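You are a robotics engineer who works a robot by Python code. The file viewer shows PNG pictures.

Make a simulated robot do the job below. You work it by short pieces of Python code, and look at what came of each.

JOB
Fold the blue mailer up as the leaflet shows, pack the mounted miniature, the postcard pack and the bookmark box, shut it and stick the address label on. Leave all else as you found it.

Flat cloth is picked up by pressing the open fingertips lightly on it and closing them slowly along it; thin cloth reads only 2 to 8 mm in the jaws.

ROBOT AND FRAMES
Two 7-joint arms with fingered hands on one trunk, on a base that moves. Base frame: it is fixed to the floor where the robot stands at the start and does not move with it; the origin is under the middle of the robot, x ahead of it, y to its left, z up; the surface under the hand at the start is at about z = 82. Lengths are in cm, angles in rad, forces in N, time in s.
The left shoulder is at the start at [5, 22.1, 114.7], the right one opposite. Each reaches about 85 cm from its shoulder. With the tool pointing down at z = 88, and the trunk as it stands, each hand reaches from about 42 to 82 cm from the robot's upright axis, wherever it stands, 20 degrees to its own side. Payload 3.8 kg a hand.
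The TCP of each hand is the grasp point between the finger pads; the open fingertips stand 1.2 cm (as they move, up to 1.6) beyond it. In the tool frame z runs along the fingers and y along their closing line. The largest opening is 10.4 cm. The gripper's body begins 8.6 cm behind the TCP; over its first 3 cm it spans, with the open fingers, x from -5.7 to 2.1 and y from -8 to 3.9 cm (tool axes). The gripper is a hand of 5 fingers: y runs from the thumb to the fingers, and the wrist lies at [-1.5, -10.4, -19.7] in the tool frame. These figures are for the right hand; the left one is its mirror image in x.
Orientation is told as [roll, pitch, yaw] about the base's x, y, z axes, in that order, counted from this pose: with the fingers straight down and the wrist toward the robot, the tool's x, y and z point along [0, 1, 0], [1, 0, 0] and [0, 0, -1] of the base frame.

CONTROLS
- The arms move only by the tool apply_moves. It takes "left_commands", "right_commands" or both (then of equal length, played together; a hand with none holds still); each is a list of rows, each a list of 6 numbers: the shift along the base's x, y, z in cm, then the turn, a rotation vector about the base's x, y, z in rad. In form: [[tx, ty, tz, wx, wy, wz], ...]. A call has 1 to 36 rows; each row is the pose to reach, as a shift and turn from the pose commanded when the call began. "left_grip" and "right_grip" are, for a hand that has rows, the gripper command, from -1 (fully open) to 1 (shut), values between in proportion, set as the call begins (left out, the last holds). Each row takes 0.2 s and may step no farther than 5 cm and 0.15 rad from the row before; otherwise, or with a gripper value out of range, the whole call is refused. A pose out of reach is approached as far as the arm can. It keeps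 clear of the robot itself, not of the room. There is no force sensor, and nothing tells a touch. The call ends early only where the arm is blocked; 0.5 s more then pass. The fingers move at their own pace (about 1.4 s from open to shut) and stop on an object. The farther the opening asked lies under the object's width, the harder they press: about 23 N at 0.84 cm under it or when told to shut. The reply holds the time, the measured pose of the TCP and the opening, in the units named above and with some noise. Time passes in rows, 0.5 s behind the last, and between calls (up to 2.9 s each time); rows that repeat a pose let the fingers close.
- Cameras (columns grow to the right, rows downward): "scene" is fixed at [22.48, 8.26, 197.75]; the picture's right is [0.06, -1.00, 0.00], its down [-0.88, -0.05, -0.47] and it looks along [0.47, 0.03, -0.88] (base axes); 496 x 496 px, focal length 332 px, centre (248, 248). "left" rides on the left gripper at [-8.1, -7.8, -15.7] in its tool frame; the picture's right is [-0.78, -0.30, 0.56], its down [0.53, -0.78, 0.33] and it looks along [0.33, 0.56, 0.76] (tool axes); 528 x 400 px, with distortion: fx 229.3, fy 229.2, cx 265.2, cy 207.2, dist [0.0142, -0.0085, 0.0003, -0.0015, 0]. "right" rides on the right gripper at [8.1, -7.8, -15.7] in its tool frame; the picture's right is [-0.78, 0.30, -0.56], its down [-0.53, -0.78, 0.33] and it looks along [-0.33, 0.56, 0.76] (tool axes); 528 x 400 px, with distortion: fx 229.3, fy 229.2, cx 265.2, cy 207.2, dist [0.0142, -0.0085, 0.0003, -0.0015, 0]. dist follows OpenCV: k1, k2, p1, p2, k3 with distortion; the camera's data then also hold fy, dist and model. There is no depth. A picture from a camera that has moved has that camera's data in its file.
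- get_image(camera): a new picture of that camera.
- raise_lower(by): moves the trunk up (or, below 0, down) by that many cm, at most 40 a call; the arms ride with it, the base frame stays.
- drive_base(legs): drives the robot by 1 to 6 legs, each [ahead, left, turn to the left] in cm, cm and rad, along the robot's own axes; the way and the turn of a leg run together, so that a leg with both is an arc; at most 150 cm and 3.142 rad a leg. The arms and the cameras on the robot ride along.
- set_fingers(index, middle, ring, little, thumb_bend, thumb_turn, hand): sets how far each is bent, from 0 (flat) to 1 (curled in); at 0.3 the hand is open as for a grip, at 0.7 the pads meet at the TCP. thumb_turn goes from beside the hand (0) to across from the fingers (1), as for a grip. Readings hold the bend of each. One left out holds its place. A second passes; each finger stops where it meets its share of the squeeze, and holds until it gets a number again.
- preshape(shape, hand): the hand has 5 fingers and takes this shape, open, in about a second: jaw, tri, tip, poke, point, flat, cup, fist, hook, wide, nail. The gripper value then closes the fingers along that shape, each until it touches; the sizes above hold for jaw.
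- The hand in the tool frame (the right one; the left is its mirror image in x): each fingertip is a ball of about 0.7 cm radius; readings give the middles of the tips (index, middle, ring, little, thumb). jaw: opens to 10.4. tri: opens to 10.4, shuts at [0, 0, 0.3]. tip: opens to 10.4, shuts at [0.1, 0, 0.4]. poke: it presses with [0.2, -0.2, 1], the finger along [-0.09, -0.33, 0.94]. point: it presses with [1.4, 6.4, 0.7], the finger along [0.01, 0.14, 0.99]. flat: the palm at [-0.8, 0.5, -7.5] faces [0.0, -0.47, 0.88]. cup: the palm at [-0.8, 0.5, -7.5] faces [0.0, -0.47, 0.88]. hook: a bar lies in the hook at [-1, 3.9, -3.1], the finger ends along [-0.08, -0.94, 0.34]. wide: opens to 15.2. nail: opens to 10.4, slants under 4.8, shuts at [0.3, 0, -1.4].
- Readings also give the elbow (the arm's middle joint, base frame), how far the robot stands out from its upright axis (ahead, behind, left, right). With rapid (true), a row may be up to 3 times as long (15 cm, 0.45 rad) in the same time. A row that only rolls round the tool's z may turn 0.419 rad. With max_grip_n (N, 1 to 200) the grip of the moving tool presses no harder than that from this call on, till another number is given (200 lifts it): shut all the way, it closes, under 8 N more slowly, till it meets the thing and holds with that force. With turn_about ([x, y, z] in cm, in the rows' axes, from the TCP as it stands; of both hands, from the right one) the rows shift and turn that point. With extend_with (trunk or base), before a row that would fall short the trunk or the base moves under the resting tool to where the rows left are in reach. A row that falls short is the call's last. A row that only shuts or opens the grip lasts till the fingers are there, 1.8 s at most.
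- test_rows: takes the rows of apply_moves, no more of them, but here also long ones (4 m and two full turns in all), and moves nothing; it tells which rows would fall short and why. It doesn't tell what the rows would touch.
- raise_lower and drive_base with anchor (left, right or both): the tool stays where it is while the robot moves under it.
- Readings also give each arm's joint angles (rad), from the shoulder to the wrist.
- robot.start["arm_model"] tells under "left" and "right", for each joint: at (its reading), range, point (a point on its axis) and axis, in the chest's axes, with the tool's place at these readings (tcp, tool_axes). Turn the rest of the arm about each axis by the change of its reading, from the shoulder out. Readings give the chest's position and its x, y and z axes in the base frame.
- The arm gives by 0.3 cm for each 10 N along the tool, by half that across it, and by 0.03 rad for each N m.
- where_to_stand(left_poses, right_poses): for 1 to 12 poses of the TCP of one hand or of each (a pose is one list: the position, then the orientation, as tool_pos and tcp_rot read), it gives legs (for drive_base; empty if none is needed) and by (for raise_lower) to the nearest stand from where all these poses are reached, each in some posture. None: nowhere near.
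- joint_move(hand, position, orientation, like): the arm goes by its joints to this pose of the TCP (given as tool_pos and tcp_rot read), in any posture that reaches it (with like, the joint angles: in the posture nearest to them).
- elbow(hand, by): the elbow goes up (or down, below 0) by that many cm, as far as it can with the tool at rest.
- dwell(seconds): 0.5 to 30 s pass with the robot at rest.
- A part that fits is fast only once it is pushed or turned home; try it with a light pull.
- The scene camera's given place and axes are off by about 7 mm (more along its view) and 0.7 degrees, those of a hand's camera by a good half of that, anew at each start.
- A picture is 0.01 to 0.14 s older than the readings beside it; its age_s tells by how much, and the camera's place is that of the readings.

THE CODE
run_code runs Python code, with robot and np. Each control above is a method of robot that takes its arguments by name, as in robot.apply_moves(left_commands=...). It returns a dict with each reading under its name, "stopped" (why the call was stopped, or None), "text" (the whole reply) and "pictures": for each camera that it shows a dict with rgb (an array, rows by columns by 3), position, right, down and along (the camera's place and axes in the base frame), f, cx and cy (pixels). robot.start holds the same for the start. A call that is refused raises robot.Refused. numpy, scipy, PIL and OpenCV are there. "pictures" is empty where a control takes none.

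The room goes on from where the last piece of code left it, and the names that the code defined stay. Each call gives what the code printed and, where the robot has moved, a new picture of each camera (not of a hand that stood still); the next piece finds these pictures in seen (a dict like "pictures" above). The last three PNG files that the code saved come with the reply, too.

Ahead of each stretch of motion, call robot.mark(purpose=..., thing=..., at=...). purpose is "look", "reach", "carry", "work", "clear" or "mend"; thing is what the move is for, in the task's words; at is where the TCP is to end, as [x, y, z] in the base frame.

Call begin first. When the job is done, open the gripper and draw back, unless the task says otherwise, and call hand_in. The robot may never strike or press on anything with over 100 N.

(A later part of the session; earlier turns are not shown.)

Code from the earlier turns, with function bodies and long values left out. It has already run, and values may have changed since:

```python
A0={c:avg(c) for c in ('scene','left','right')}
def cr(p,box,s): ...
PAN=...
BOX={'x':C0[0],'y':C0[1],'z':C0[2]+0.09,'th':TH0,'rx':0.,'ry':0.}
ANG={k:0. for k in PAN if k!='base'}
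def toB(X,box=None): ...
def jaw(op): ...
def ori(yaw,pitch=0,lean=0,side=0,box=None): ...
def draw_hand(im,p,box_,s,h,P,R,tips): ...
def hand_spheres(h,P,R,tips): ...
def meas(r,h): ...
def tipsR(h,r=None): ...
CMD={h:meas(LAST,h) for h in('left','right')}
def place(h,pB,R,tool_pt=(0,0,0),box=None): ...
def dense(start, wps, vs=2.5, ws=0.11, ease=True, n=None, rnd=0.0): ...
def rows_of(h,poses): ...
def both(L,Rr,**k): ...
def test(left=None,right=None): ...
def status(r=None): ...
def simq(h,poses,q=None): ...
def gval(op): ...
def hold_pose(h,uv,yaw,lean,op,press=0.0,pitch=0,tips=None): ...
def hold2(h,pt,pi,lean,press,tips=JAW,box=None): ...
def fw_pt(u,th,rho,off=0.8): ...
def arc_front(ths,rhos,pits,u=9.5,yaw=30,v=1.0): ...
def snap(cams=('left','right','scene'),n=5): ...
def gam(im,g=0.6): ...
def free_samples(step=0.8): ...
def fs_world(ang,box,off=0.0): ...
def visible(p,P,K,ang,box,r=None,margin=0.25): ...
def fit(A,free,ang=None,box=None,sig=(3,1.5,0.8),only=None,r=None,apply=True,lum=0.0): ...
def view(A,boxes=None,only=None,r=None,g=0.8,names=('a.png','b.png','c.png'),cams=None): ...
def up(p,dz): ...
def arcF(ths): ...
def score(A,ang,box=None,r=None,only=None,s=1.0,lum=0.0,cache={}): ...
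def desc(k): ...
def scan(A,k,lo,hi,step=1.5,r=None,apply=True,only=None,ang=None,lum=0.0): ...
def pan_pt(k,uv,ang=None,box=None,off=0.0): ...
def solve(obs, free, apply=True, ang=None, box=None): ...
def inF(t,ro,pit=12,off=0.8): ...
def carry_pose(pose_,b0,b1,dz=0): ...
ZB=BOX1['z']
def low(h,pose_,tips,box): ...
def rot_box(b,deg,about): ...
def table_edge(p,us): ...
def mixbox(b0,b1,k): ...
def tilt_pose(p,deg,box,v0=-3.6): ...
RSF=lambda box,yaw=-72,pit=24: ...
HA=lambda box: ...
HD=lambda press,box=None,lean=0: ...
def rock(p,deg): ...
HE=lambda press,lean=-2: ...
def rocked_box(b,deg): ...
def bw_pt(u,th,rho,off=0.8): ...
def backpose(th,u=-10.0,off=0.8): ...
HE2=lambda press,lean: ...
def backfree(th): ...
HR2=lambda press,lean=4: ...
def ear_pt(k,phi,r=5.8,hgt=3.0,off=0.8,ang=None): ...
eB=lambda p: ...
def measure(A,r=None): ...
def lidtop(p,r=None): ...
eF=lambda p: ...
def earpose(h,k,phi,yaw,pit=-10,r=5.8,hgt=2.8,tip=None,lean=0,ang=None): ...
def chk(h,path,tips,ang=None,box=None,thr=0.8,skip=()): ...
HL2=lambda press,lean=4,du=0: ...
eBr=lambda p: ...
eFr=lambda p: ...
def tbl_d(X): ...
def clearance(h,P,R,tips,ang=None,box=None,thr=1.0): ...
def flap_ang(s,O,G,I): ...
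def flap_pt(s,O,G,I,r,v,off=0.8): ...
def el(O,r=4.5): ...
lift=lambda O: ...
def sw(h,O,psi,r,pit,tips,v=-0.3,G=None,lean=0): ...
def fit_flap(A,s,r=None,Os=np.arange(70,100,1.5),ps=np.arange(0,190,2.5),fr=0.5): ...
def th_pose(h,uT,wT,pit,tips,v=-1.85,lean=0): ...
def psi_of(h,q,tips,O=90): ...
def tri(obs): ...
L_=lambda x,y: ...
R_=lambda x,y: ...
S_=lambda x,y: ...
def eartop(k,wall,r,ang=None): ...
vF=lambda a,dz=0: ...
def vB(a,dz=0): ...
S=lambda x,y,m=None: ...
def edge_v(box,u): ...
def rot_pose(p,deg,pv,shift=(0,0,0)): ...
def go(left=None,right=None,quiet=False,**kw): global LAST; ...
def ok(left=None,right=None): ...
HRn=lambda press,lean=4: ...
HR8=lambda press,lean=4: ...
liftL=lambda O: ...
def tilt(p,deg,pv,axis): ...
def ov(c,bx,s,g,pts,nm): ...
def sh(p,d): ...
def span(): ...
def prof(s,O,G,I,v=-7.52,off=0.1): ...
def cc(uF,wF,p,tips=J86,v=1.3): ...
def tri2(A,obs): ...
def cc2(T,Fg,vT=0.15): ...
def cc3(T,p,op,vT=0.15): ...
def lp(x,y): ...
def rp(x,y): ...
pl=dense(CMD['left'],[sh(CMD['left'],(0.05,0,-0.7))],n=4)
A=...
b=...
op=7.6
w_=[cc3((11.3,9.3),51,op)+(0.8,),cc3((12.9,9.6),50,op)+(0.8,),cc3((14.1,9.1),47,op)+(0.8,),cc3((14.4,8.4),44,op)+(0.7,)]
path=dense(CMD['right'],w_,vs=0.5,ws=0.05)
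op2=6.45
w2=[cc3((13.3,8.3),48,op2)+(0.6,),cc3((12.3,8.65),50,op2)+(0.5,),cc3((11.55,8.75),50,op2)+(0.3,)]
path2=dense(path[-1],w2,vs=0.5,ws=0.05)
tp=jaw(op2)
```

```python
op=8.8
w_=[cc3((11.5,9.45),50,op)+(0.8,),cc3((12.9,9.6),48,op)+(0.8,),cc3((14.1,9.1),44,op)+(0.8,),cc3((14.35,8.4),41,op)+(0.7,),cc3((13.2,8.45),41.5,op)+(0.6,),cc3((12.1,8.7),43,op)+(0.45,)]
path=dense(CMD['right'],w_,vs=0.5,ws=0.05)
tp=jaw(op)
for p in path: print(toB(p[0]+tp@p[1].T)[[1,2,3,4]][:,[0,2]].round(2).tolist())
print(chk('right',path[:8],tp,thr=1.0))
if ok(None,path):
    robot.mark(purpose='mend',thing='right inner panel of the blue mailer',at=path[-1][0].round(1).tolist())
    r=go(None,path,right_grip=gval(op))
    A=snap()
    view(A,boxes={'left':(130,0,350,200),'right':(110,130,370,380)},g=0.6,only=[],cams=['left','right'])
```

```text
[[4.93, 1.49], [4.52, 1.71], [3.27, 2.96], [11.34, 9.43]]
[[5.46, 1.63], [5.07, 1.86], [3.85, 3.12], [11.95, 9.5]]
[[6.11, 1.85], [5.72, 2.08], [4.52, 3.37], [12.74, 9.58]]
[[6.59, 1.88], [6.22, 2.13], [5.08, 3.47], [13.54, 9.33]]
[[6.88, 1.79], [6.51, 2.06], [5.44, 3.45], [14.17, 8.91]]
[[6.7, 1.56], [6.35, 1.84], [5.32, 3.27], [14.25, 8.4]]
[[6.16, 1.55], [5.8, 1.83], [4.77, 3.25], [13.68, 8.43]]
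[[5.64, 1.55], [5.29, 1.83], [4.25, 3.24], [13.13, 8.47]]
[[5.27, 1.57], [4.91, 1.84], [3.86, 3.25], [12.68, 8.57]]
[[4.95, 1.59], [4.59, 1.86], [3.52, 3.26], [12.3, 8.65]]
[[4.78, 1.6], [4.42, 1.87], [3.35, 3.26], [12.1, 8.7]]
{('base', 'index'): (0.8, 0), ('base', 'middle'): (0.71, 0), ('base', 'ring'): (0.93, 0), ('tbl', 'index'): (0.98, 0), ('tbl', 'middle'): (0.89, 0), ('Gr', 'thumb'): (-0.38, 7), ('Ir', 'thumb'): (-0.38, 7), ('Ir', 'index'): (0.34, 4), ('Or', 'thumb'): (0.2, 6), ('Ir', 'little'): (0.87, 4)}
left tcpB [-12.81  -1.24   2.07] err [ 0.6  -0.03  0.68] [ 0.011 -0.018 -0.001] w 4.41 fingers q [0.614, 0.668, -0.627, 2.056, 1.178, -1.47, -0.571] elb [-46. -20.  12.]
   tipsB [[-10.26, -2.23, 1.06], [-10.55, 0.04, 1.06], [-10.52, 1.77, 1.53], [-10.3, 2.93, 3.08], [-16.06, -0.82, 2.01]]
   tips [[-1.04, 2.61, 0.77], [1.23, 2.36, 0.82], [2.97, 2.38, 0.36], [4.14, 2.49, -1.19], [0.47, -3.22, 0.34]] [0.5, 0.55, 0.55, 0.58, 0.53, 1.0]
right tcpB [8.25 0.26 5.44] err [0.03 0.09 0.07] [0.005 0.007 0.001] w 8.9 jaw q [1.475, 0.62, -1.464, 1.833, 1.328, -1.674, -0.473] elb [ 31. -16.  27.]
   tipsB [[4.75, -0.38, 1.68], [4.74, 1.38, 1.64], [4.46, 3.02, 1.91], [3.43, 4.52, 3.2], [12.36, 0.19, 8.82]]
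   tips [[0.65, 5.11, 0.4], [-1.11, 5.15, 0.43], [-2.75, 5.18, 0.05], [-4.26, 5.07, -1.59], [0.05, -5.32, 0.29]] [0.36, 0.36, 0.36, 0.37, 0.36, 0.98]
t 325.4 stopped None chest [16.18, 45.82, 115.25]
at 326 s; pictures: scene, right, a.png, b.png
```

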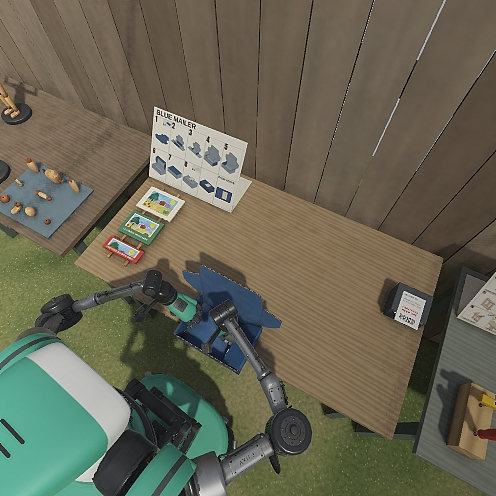

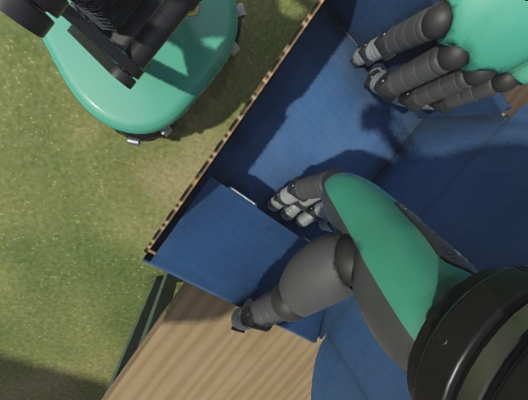

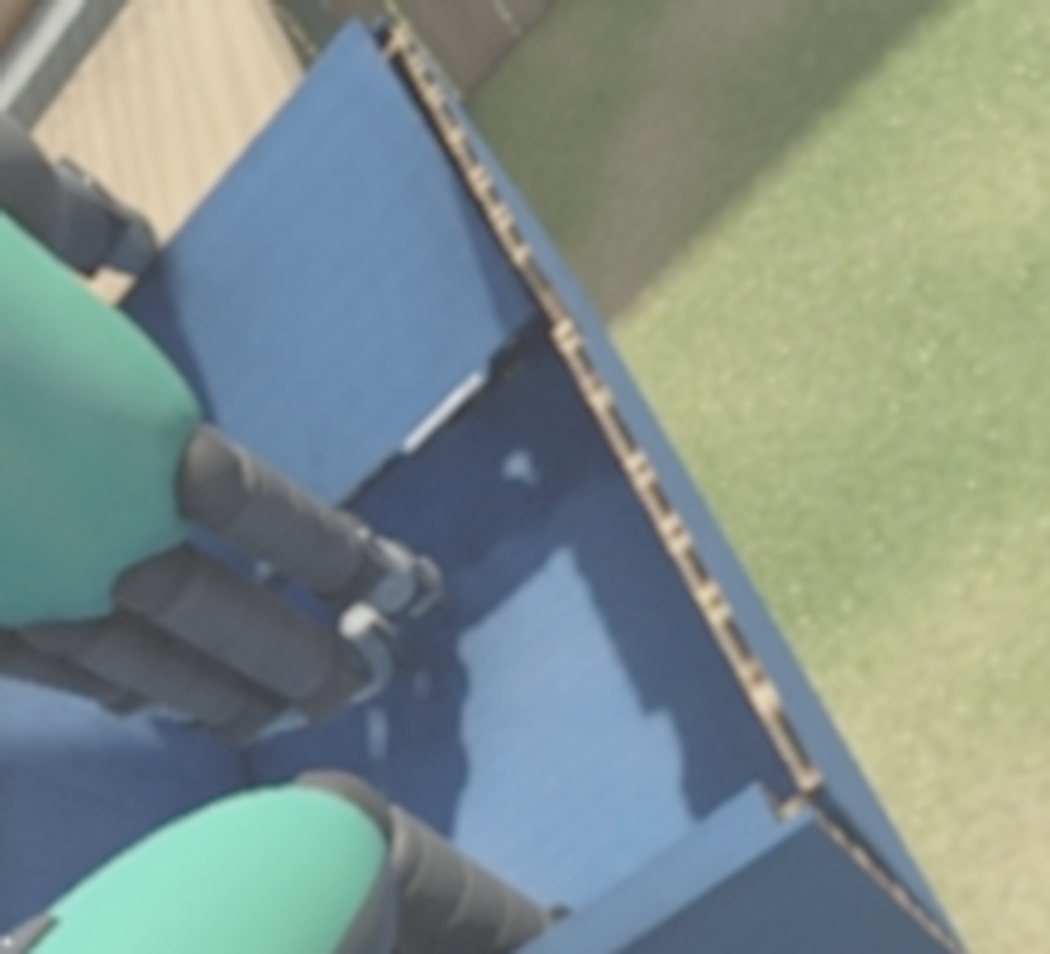

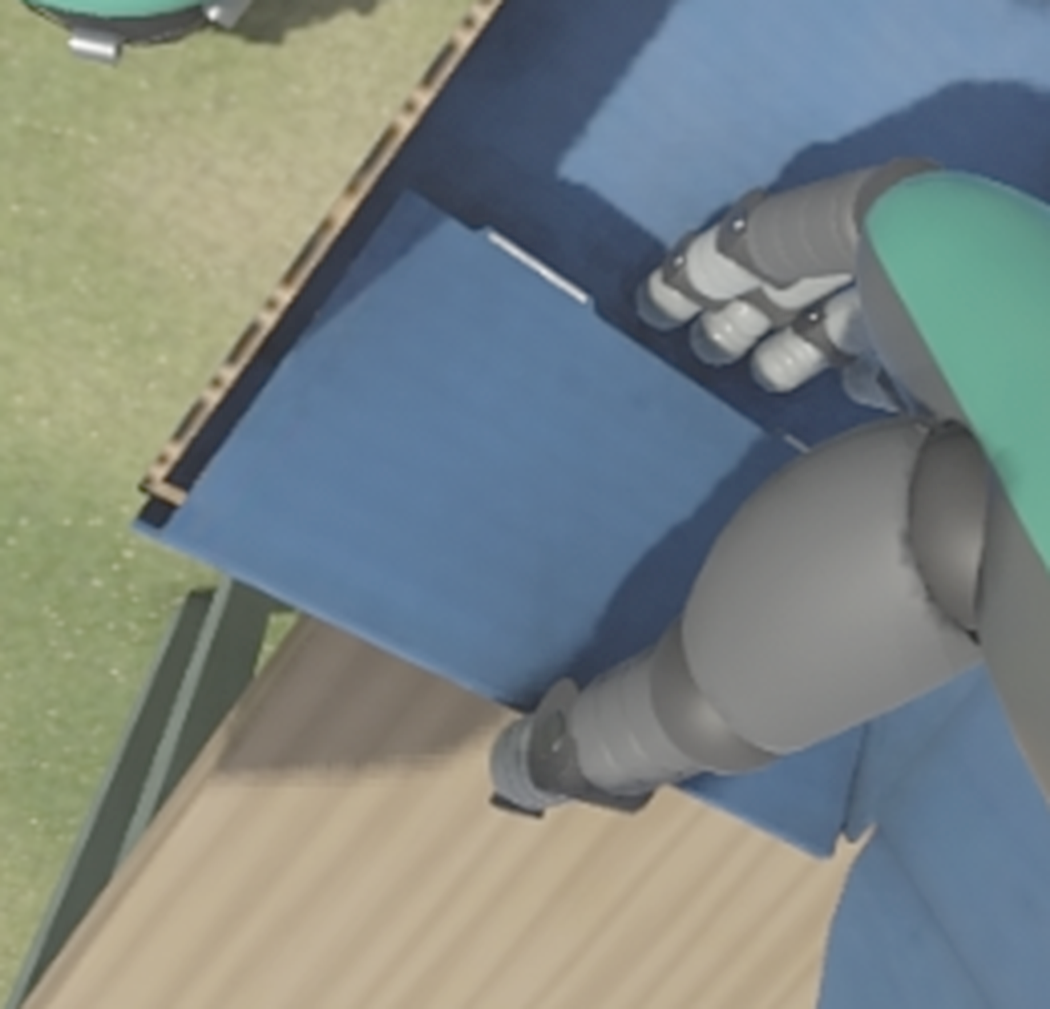

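```python
for nm,obs in dict(top={'left':lp(356,17),'right':rp(163,535)},walltop={'left':lp(385,22),'right':rp(132,524)},tabF={'left':lp(481,375),'right':rp(488,234)},tabB={'left':lp(406,448),'right':rp(587,301)},corner={'left':lp(538,311),'right':rp(408,190)},ear={'left':lp(399,35),'right':rp(148,486)}).items():
    X,e=tri2(A,obs); print(nm,toB(X).round(2),e)
gam(cr(A['right'],(135,225,195,285),16),0.6).save('a.png')
gam(cr(A['right'],(200,270,340,360),7),0.6).save('b.png')
```

```text
top [11.99 -7.27  7.84] [0.12, 0.12]
walltop [12.44 -7.7   7.21] [0.09, 0.09]
tabF [ 5.61 -5.15  3.73] [0.11, 0.11]
tabB [ 5.61 -2.68  3.75] [0.14, 0.14]
corner [ 5.78 -6.97  3.77] [0.16, 0.16]
ear [11.8  -7.82  7.07] [0.08, 0.08]
at 326 s; pictures: a.png, b.png
```

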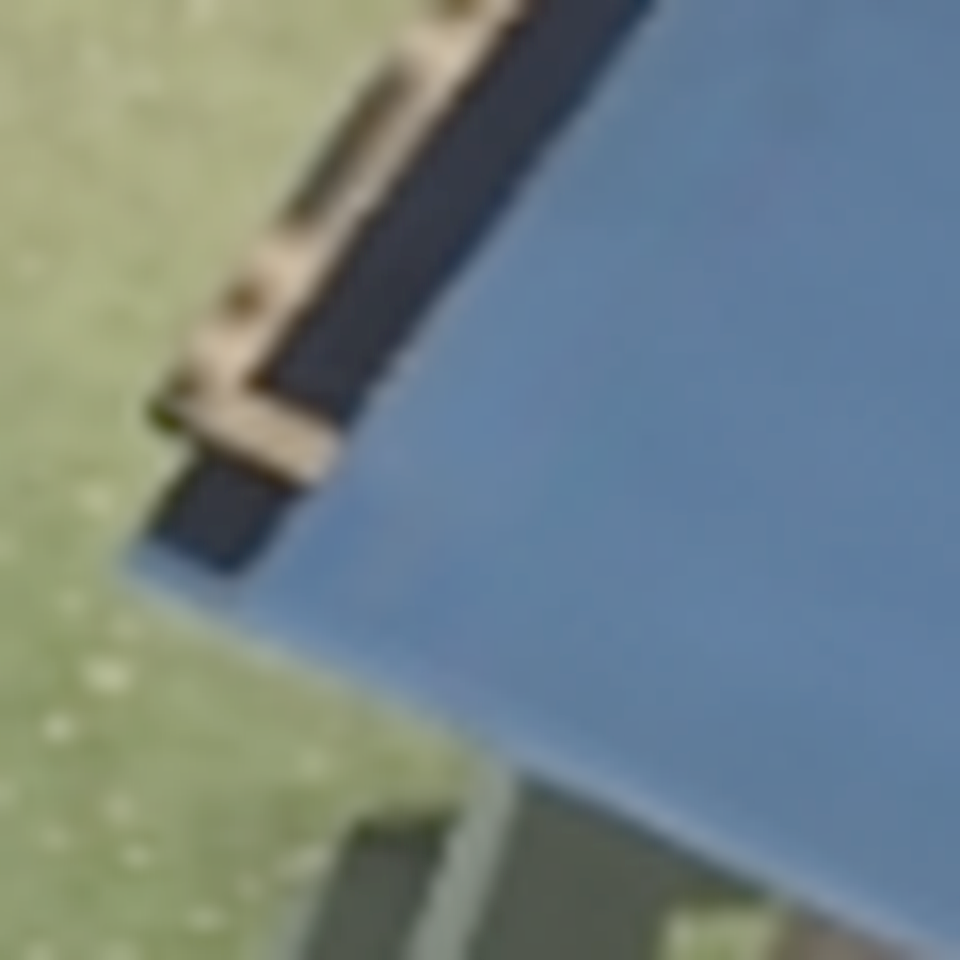

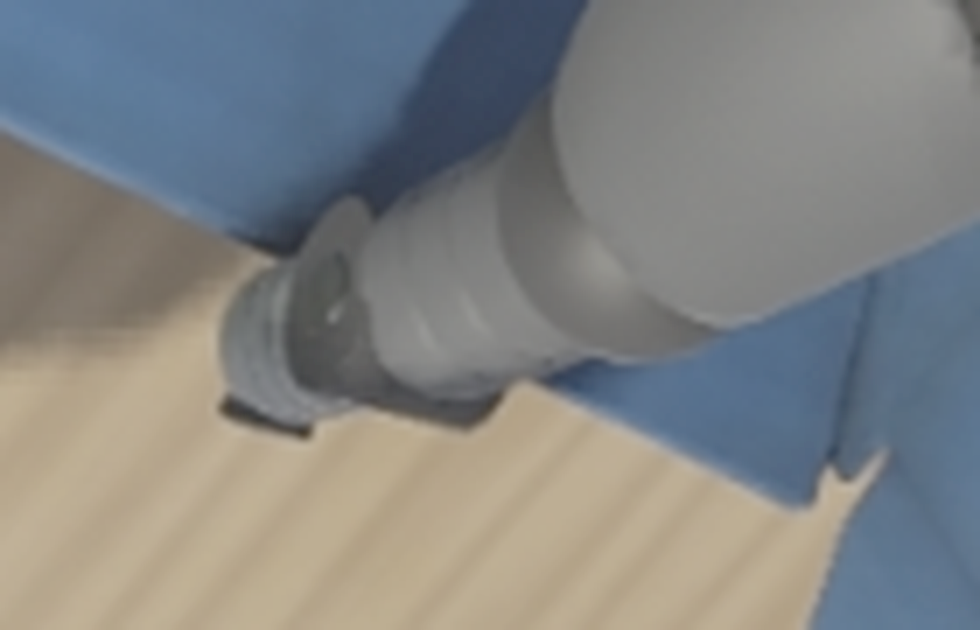

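```python
r=robot.set_fingers(index=0.52,middle=0.53,ring=0.54,hand='right'); LAST=r; status(r)
A=snap()
view(A,boxes={'left':(130,0,350,200),'right':(110,130,370,380)},g=0.6,only=[],cams=['left','right'])
```

```text
left tcpB [-12.81  -1.24   2.07] err [ 0.6  -0.03  0.68] [ 0.011 -0.018 -0.001] w 4.41 fingers q [0.614, 0.668, -0.627, 2.056, 1.178, -1.47, -0.571] elb [-46. -20.  13.]
   tipsB [[-10.26, -2.23, 1.06], [-10.55, 0.04, 1.06], [-10.52, 1.77, 1.53], [-10.3, 2.93, 3.08], [-16.06, -0.82, 2.01]]
   tips [[-1.04, 2.61, 0.77], [1.23, 2.36, 0.82], [2.97, 2.38, 0.36], [4.14, 2.49, -1.19], [0.47, -3.22, 0.34]] [0.5, 0.55, 0.55, 0.58, 0.53, 1.0]
right tcpB [8.25 0.26 5.43] err [0.04 0.09 0.06] [0.005 0.007 0.001] w 6.77 fingers q [1.475, 0.62, -1.464, 1.833, 1.328, -1.674, -0.473] elb [ 31. -16.  27.]
   tipsB [[6.31, -0.3, 3.11], [6.31, 1.38, 3.09], [6.38, 2.98, 3.64], [3.44, 4.53, 3.19], [12.22, 0.23, 8.71]]
   tips [[0.57, 3.0, 0.39], [-1.11, 3.01, 0.41], [-2.71, 2.6, 0.06], [-4.26, 5.07, -1.59], [0.02, -5.14, 0.26]] [0.52, 0.53, 0.55, 0.37, 0.38, 0.98]
t 326.8 stopped None chest [16.18, 45.81, 115.25]
at 327 s; pictures: scene, right, a.png, b.png
```

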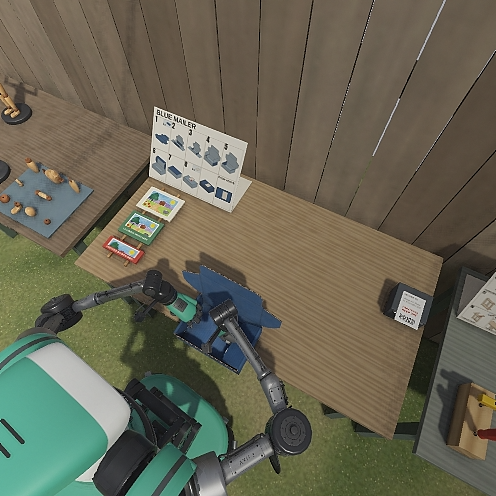

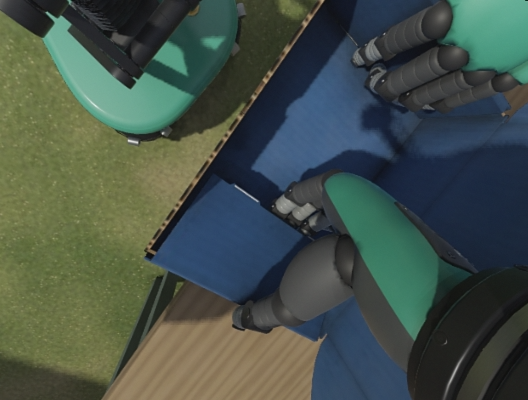

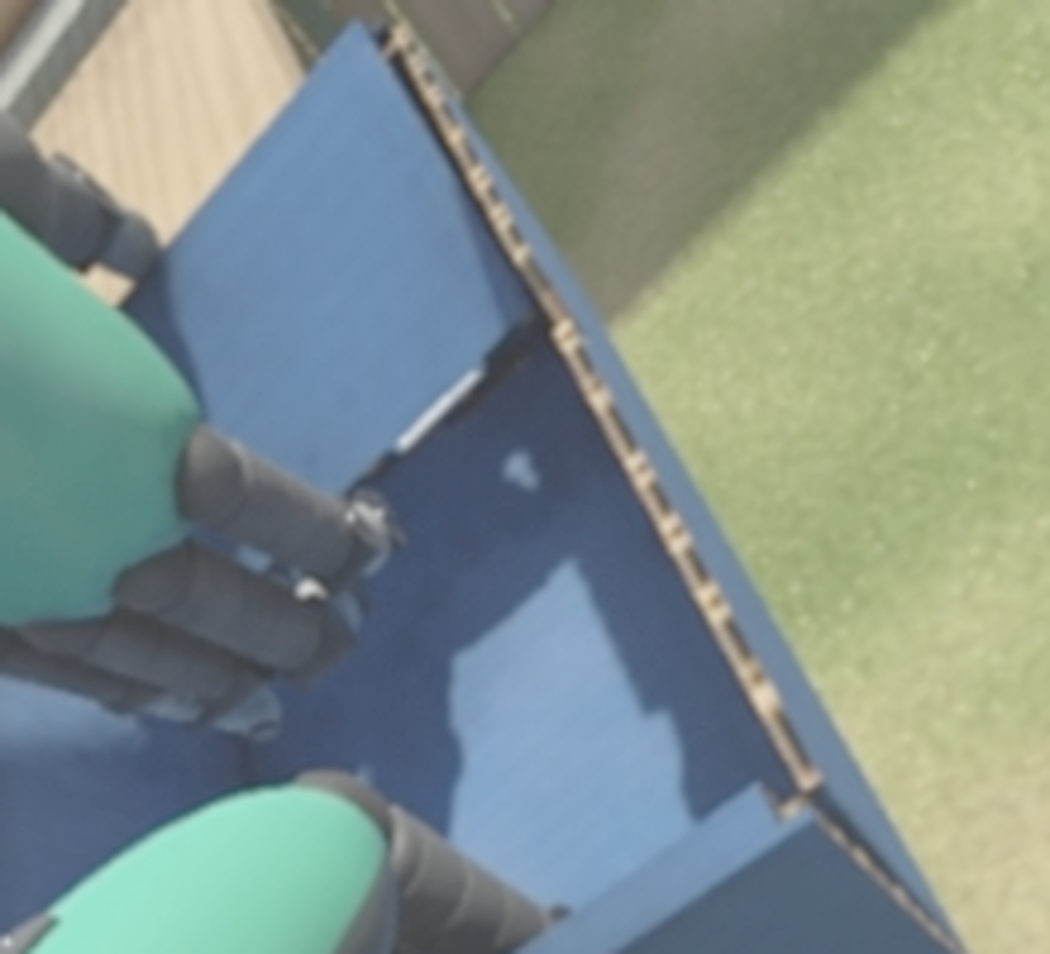

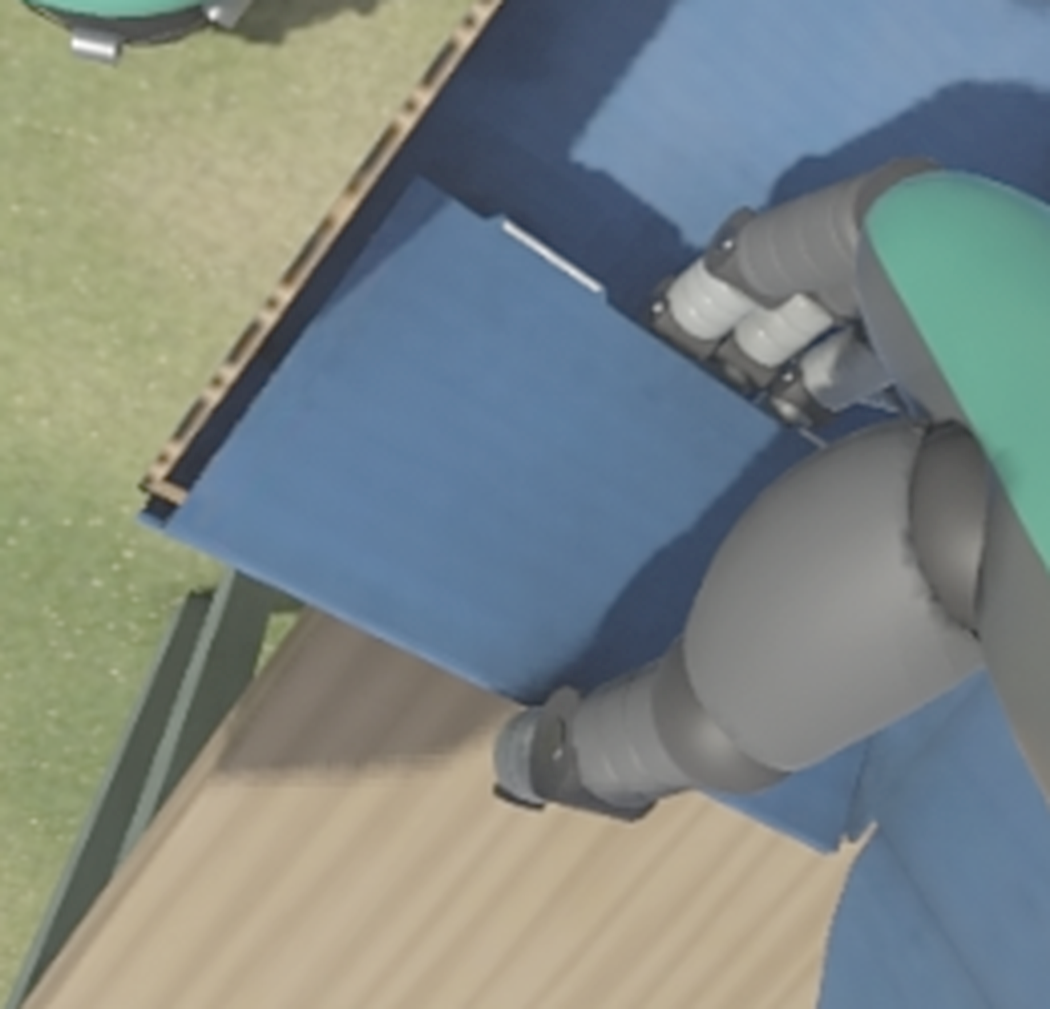

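```python
p0=CMD['right']
path=dense(p0,[sh(p0,(-0.5,0,0.0)),sh(p0,(-0.9,0,-0.25)),sh(p0,(-1.1,0,-0.75))],vs=0.22)
robot.mark(purpose='mend',thing='right inner panel of the blue mailer',at=path[-1][0].round(1).tolist())
r=go(None,path)
A=snap()
view(A,boxes={'left':(130,0,350,200),'right':(110,130,370,380)},g=0.6,only=[],cams=['left','right'])
gam(cr(A['right'],(125,230,185,290),16),0.6).save('c.png')
```

```text
left tcpB [-12.81  -1.25   2.07] err [ 0.61 -0.04  0.68] [ 0.013 -0.017 -0.001] w 4.41 fingers q [0.614, 0.668, -0.627, 2.054, 1.178, -1.47, -0.571] elb [-46. -20.  13.]
   tipsB [[-10.26, -2.24, 1.06], [-10.65, 0.04, 1.08], [-10.52, 1.76, 1.54], [-10.29, 2.92, 3.09], [-16.05, -0.83, 2.01]]
   tips [[-1.04, 2.61, 0.77], [1.24, 2.26, 0.81], [2.97, 2.38, 0.36], [4.14, 2.49, -1.19], [0.47, -3.22, 0.34]] [0.5, 0.55, 0.55, 0.58, 0.53, 1.0]
right tcpB [7.16 0.02 4.89] err [ 0.05 -0.15  0.27] [ 0.006 -0.003  0.   ] w 7.43 fingers q [1.468, 0.581, -1.473, 1.813, 1.312, -1.677, -0.452] elb [ 30. -15.  27.]
   tipsB [[5.24, -0.54, 2.55], [5.24, 1.11, 2.7], [4.99, 2.9, 2.93], [2.37, 4.29, 2.6], [11.61, 0.04, 8.92]]
   tips [[0.57, 3.0, 0.39], [-1.08, 2.9, 0.29], [-2.87, 2.93, -0.04], [-4.26, 5.07, -1.59], [-0.04, -6.01, 0.1]] [0.52, 0.53, 0.53, 0.37, 0.36, 0.98]
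t 328.9 stopped None chest [16.09, 45.8, 115.03]
at 329 s; pictures: scene, right, a.png, b.png, c.png
```

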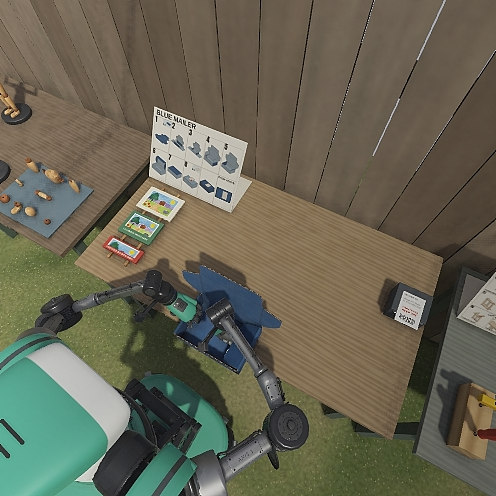

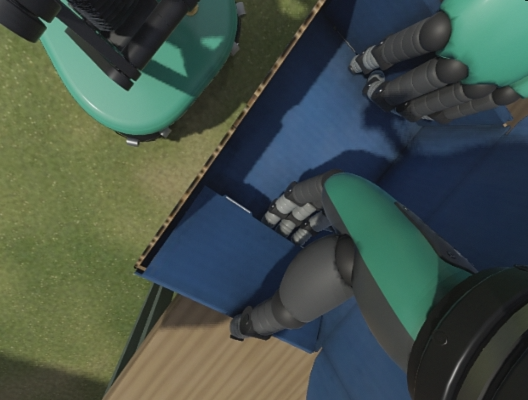

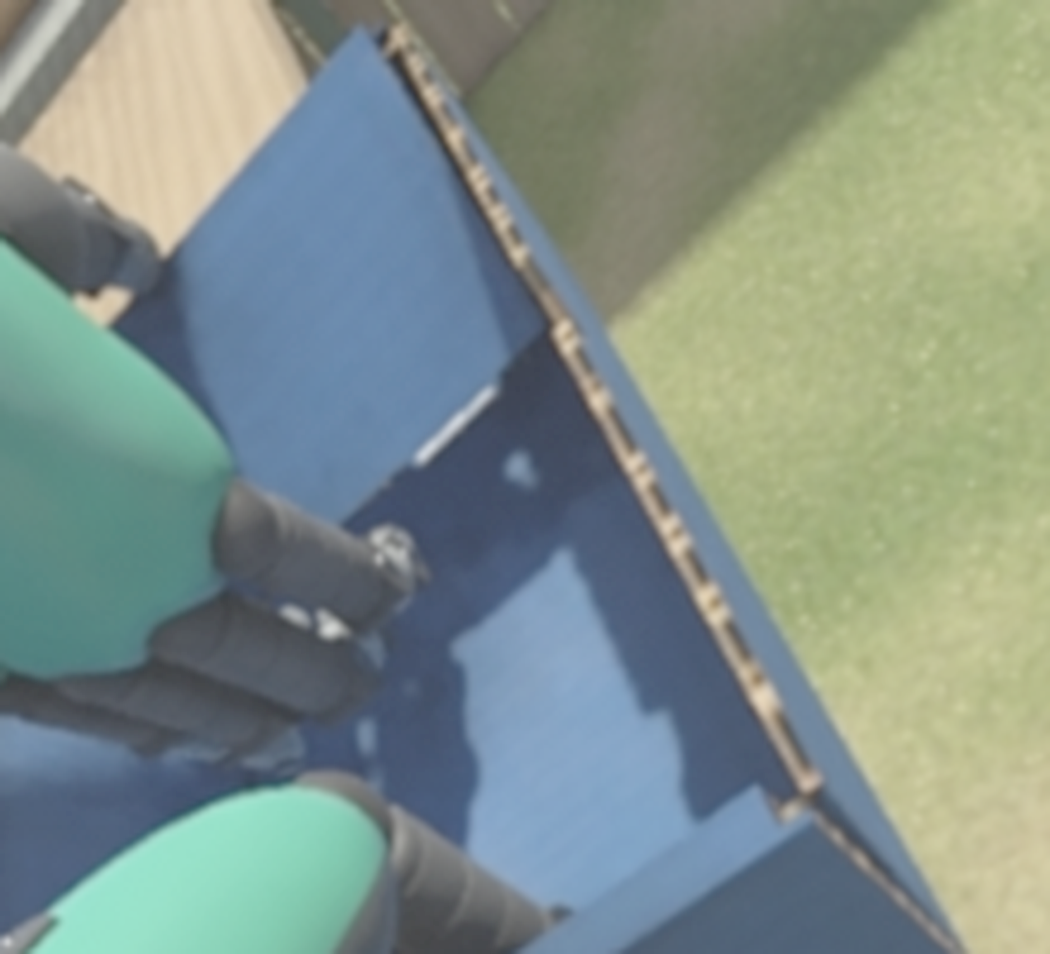

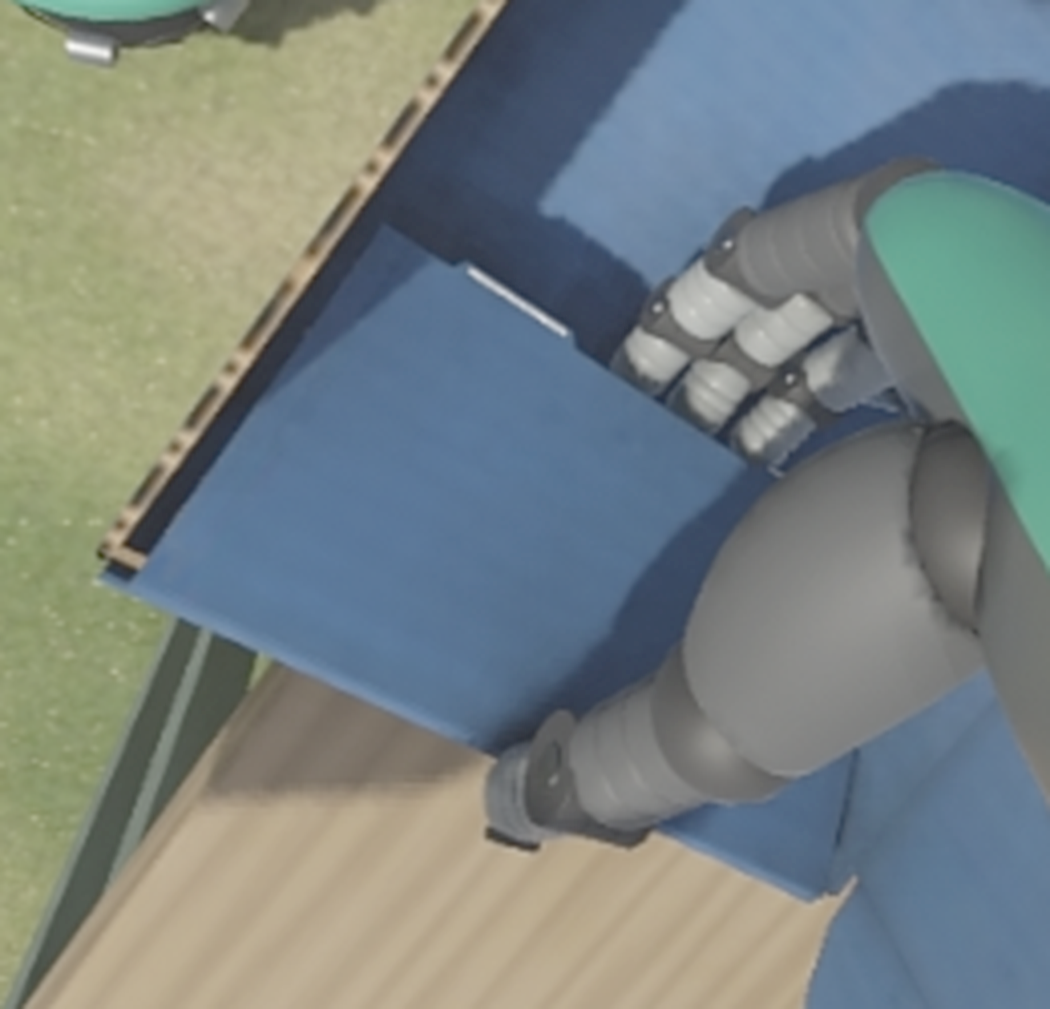

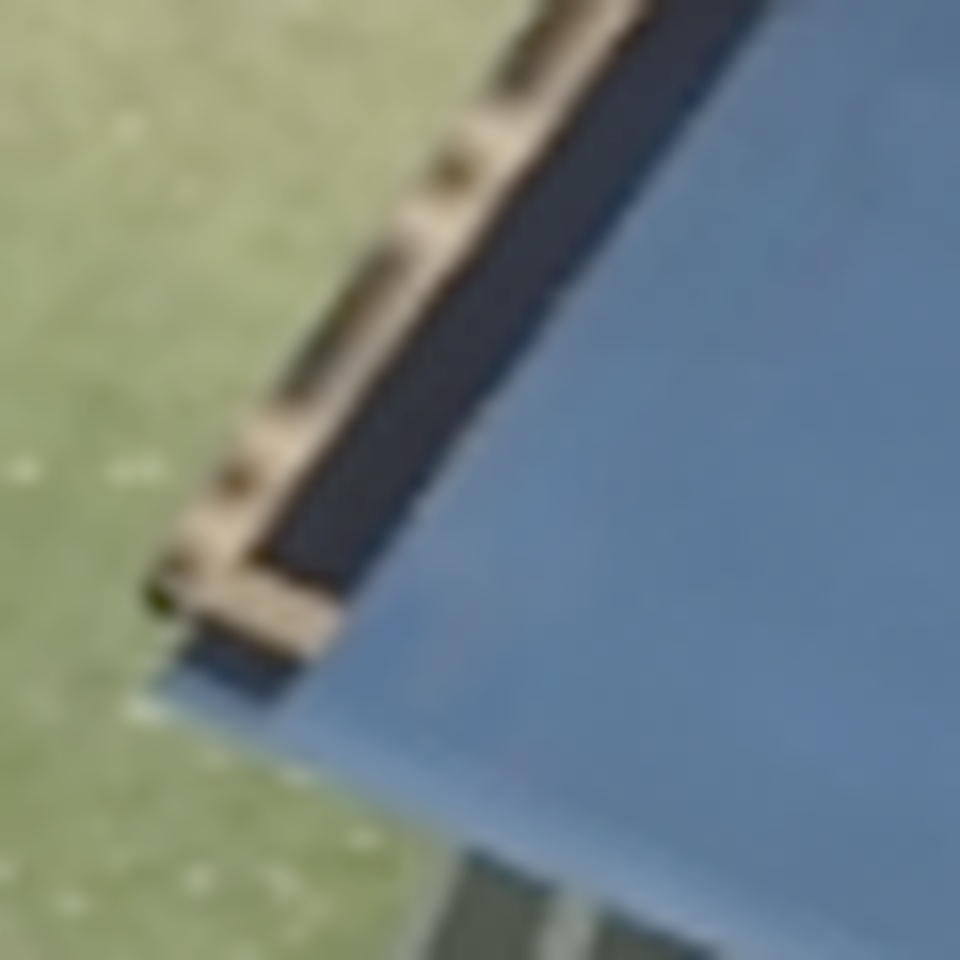

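```python
r=robot.set_fingers(thumb_bend=0.49,hand='right'); LAST=r; status(r)
A=snap()
view(A,boxes={'left':(130,0,350,200),'right':(110,130,370,380)},g=0.6,only=[],cams=['left','right'])
gam(cr(A['right'],(125,230,185,290),16),0.6).save('c.png')
```

```text
left tcpB [-13.09  -1.22   2.08] err [ 0.33 -0.01  0.69] [ 0.012 -0.022  0.   ] w 4.41 fingers q [0.614, 0.668, -0.627, 2.054, 1.178, -1.47, -0.571] elb [-46. -20.  12.]
   tipsB [[-10.54, -2.2, 1.08], [-10.78, 0.05, 1.0], [-10.8, 1.8, 1.56], [-10.58, 2.95, 3.11], [-16.34, -0.8, 2.01]]
   tips [[-1.04, 2.61, 0.77], [1.22, 2.41, 0.89], [2.97, 2.38, 0.36], [4.14, 2.49, -1.19], [0.47, -3.22, 0.34]] [0.5, 0.55, 0.55, 0.58, 0.53, 1.0]
right tcpB [6.93 0.05 5.07] err [-0.18 -0.11  0.45] [ 0.006 -0.007  0.002] w 6.08 fingers q [1.471, 0.571, -1.475, 1.81, 1.312, -1.681, -0.447] elb [ 29. -15.  27.]
   tipsB [[5.02, -0.51, 2.72], [5.02, 1.14, 2.87], [4.86, 2.75, 3.16], [2.15, 4.32, 2.77], [10.43, -0.06, 7.97]]
   tips [[0.57, 3.0, 0.39], [-1.08, 2.9, 0.29], [-2.69, 2.82, -0.02], [-4.26, 5.07, -1.59], [0.11, -4.54, 0.29]] [0.52, 0.53, 0.54, 0.37, 0.44, 0.99]
t 330.0 stopped None chest [16.12, 45.92, 115.21]
at 330 s; pictures: scene, right, a.png, b.png, c.png
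```

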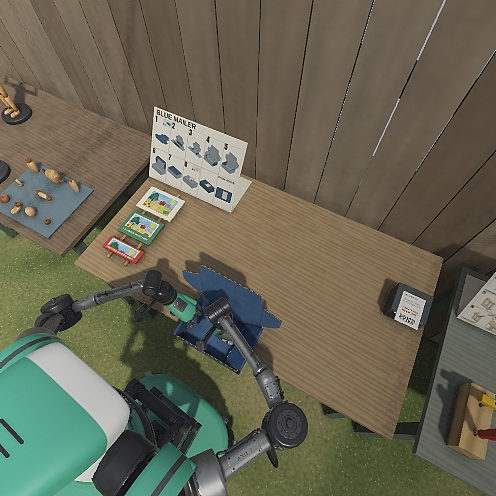

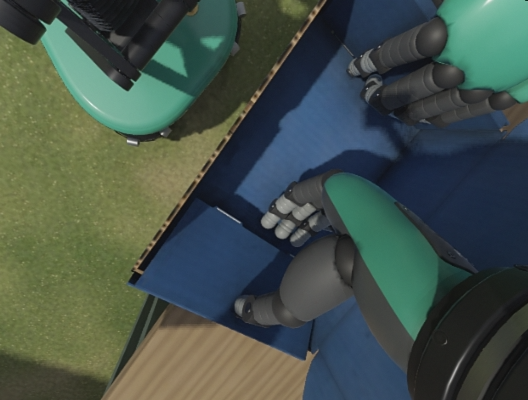

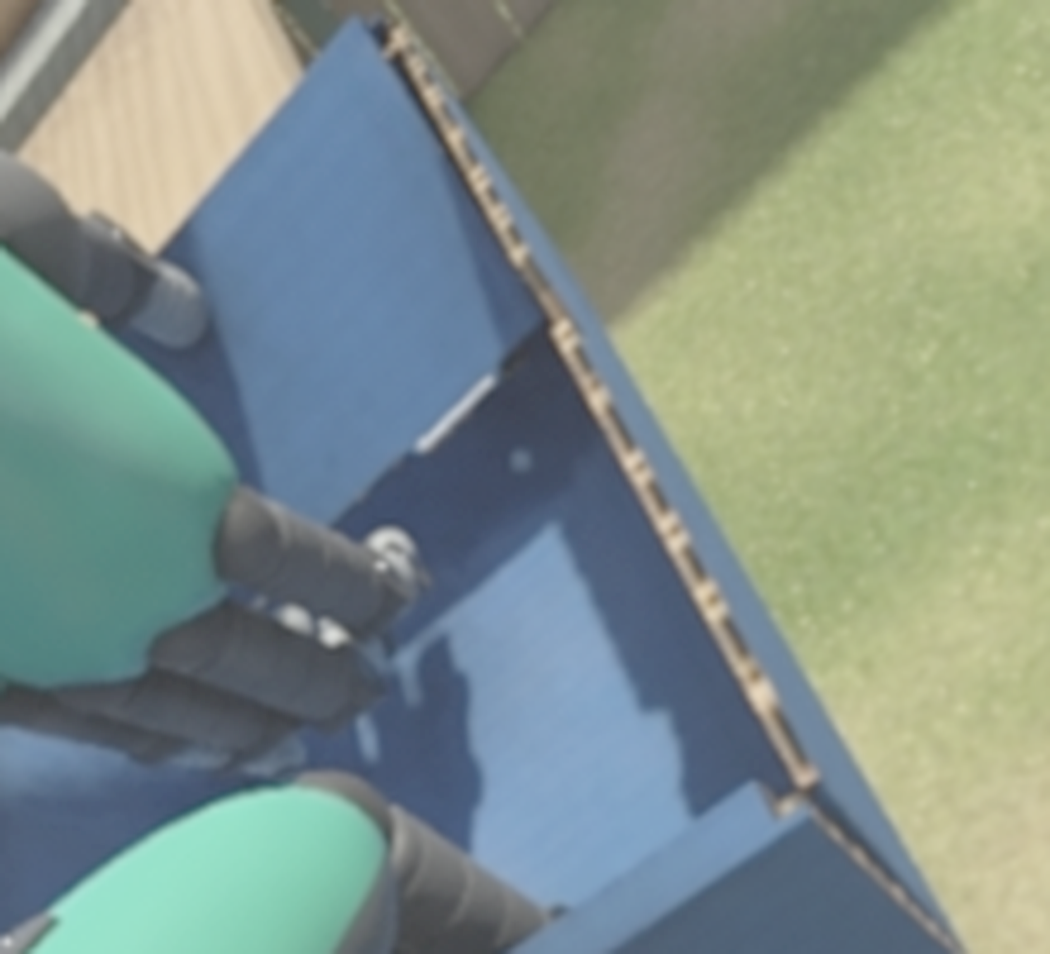

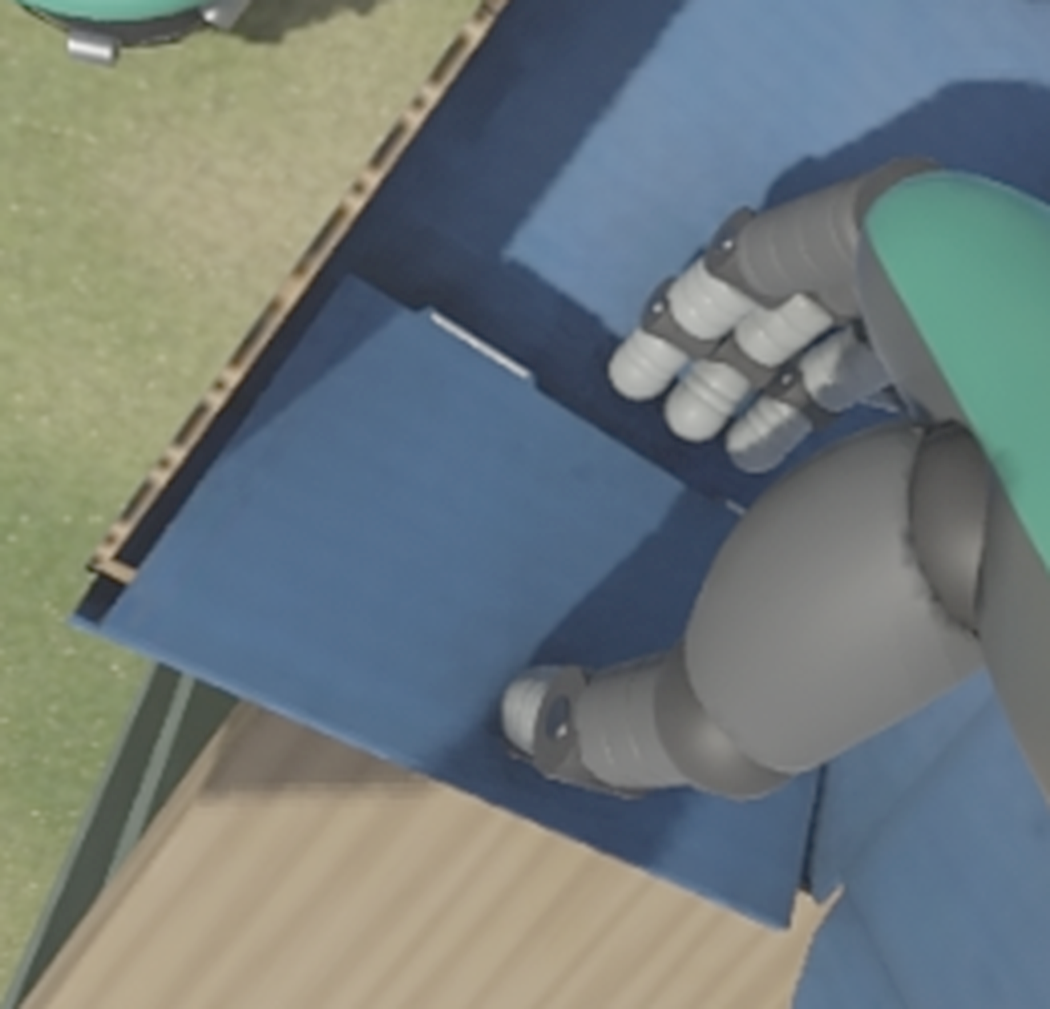

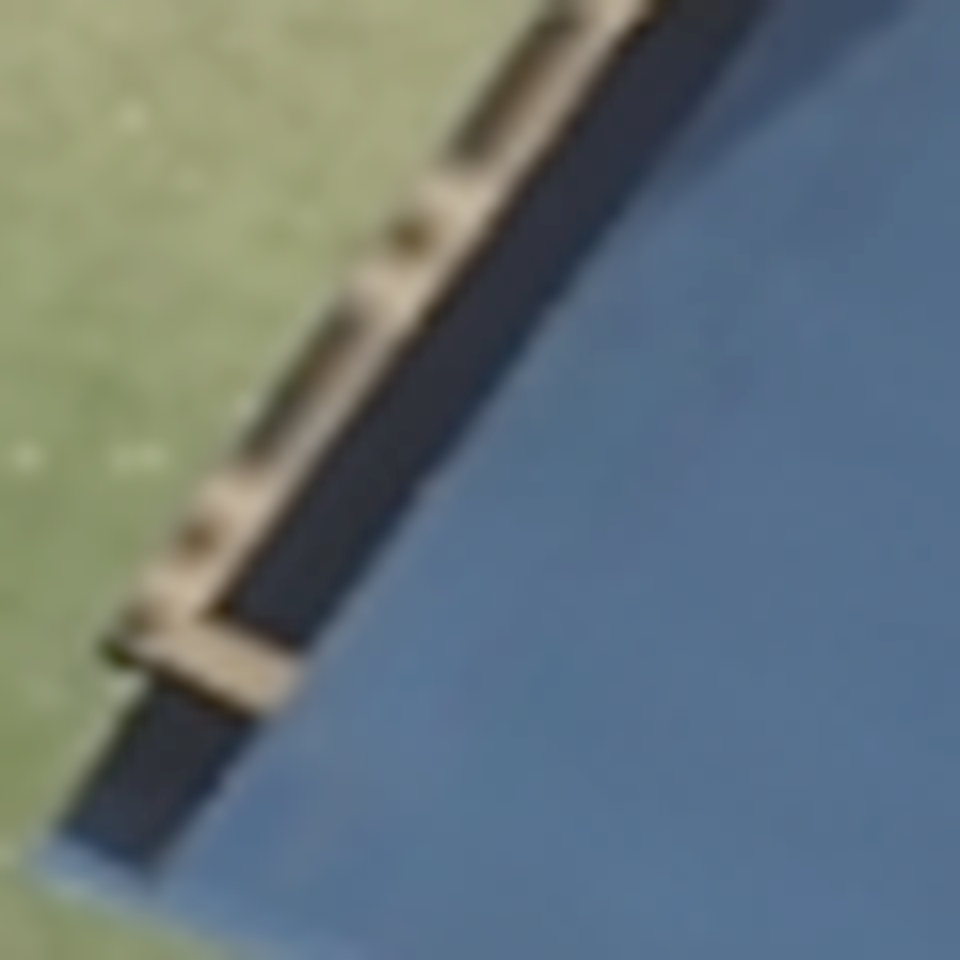

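```python
a,b=fit(A,['pose'],sig=(1.2,0.7),apply=False); print(toB([b['x'],b['y'],ZB])); BOX.update(b)
for nm,obs in dict(top={'left':lp(356,15),'right':rp(104,637)},walltop={'left':lp(385,22),'right':rp(70,622)},tabF={'left':lp(493,378),'right':rp(430,313)},tabB={'left':lp(419,449),'right':rp(528,377)},corner={'left':lp(545,314),'right':rp(350,273)},ear={'left':lp(399,35),'right':rp(96,566)}).items():
    X,e=tri2(A,obs); print(nm,toB(X).round(2),e)
status()
im=np.array(seen['scene']['rgb']); 
gam(cr(A0['scene'] if 'scene' in A0 else A['scene'],(145,100,255,215),9),1.0).save('a.png')
```

```text
fit {'x': 49.27, 'y': 20.19, 'th': -0.456} th deg -26.12 score 19.5
[-0.01  -0.003  0.   ]
top [12.4  -7.31  7.85] [0.2, 0.2]
walltop [12.94 -7.75  7.15] [0.14, 0.14]
tabF [ 6.44 -5.31  3.07] [0.14, 0.14]
tabB [ 6.47 -2.81  3.07] [0.13, 0.13]
corner [ 6.59 -7.11  3.21] [0.18, 0.18]
ear [11.83 -7.91  7.17] [0.12, 0.12]
left tcpB [-13.07  -1.29   2.08] err [ 0.33 -0.01  0.69] [ 0.012 -0.021  0.   ] w 4.41 fingers q [0.614, 0.668, -0.627, 2.054, 1.178, -1.47, -0.571] elb [-46. -20.  12.]
   tipsB [[-10.51, -2.26, 1.08], [-10.77, -0.0, 1.0], [-10.8, 1.74, 1.56], [-10.59, 2.9, 3.11], [-16.32, -0.89, 2.01]]
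   tips [[-1.04, 2.61, 0.77], [1.22, 2.41, 0.89], [2.97, 2.38, 0.36], [4.14, 2.49, -1.19], [0.47, -3.22, 0.34]] [0.5, 0.55, 0.55, 0.58, 0.53, 1.0]
right tcpB [6.94 0.1  5.07] err [-0.18 -0.11  0.45] [ 0.006 -0.006  0.002] w 6.08 fingers q [1.471, 0.571, -1.475, 1.81, 1.312, -1.681, -0.447] elb [ 30. -15.  27.]
   tipsB [[5.03, -0.48, 2.72], [5.02, 1.17, 2.87], [4.86, 2.78, 3.16], [2.13, 4.33, 2.77], [10.44, -0.01, 7.97]]
   tips [[0.57, 3.0, 0.39], [-1.08, 2.9, 0.29], [-2.69, 2.82, -0.02], [-4.26, 5.07, -1.59], [0.11, -4.54, 0.29]] [0.52, 0.53, 0.54, 0.37, 0.44, 0.99]
t 330.0 stopped None chest [16.12, 45.92, 115.21]
at 330 s; pictures: a.png
```

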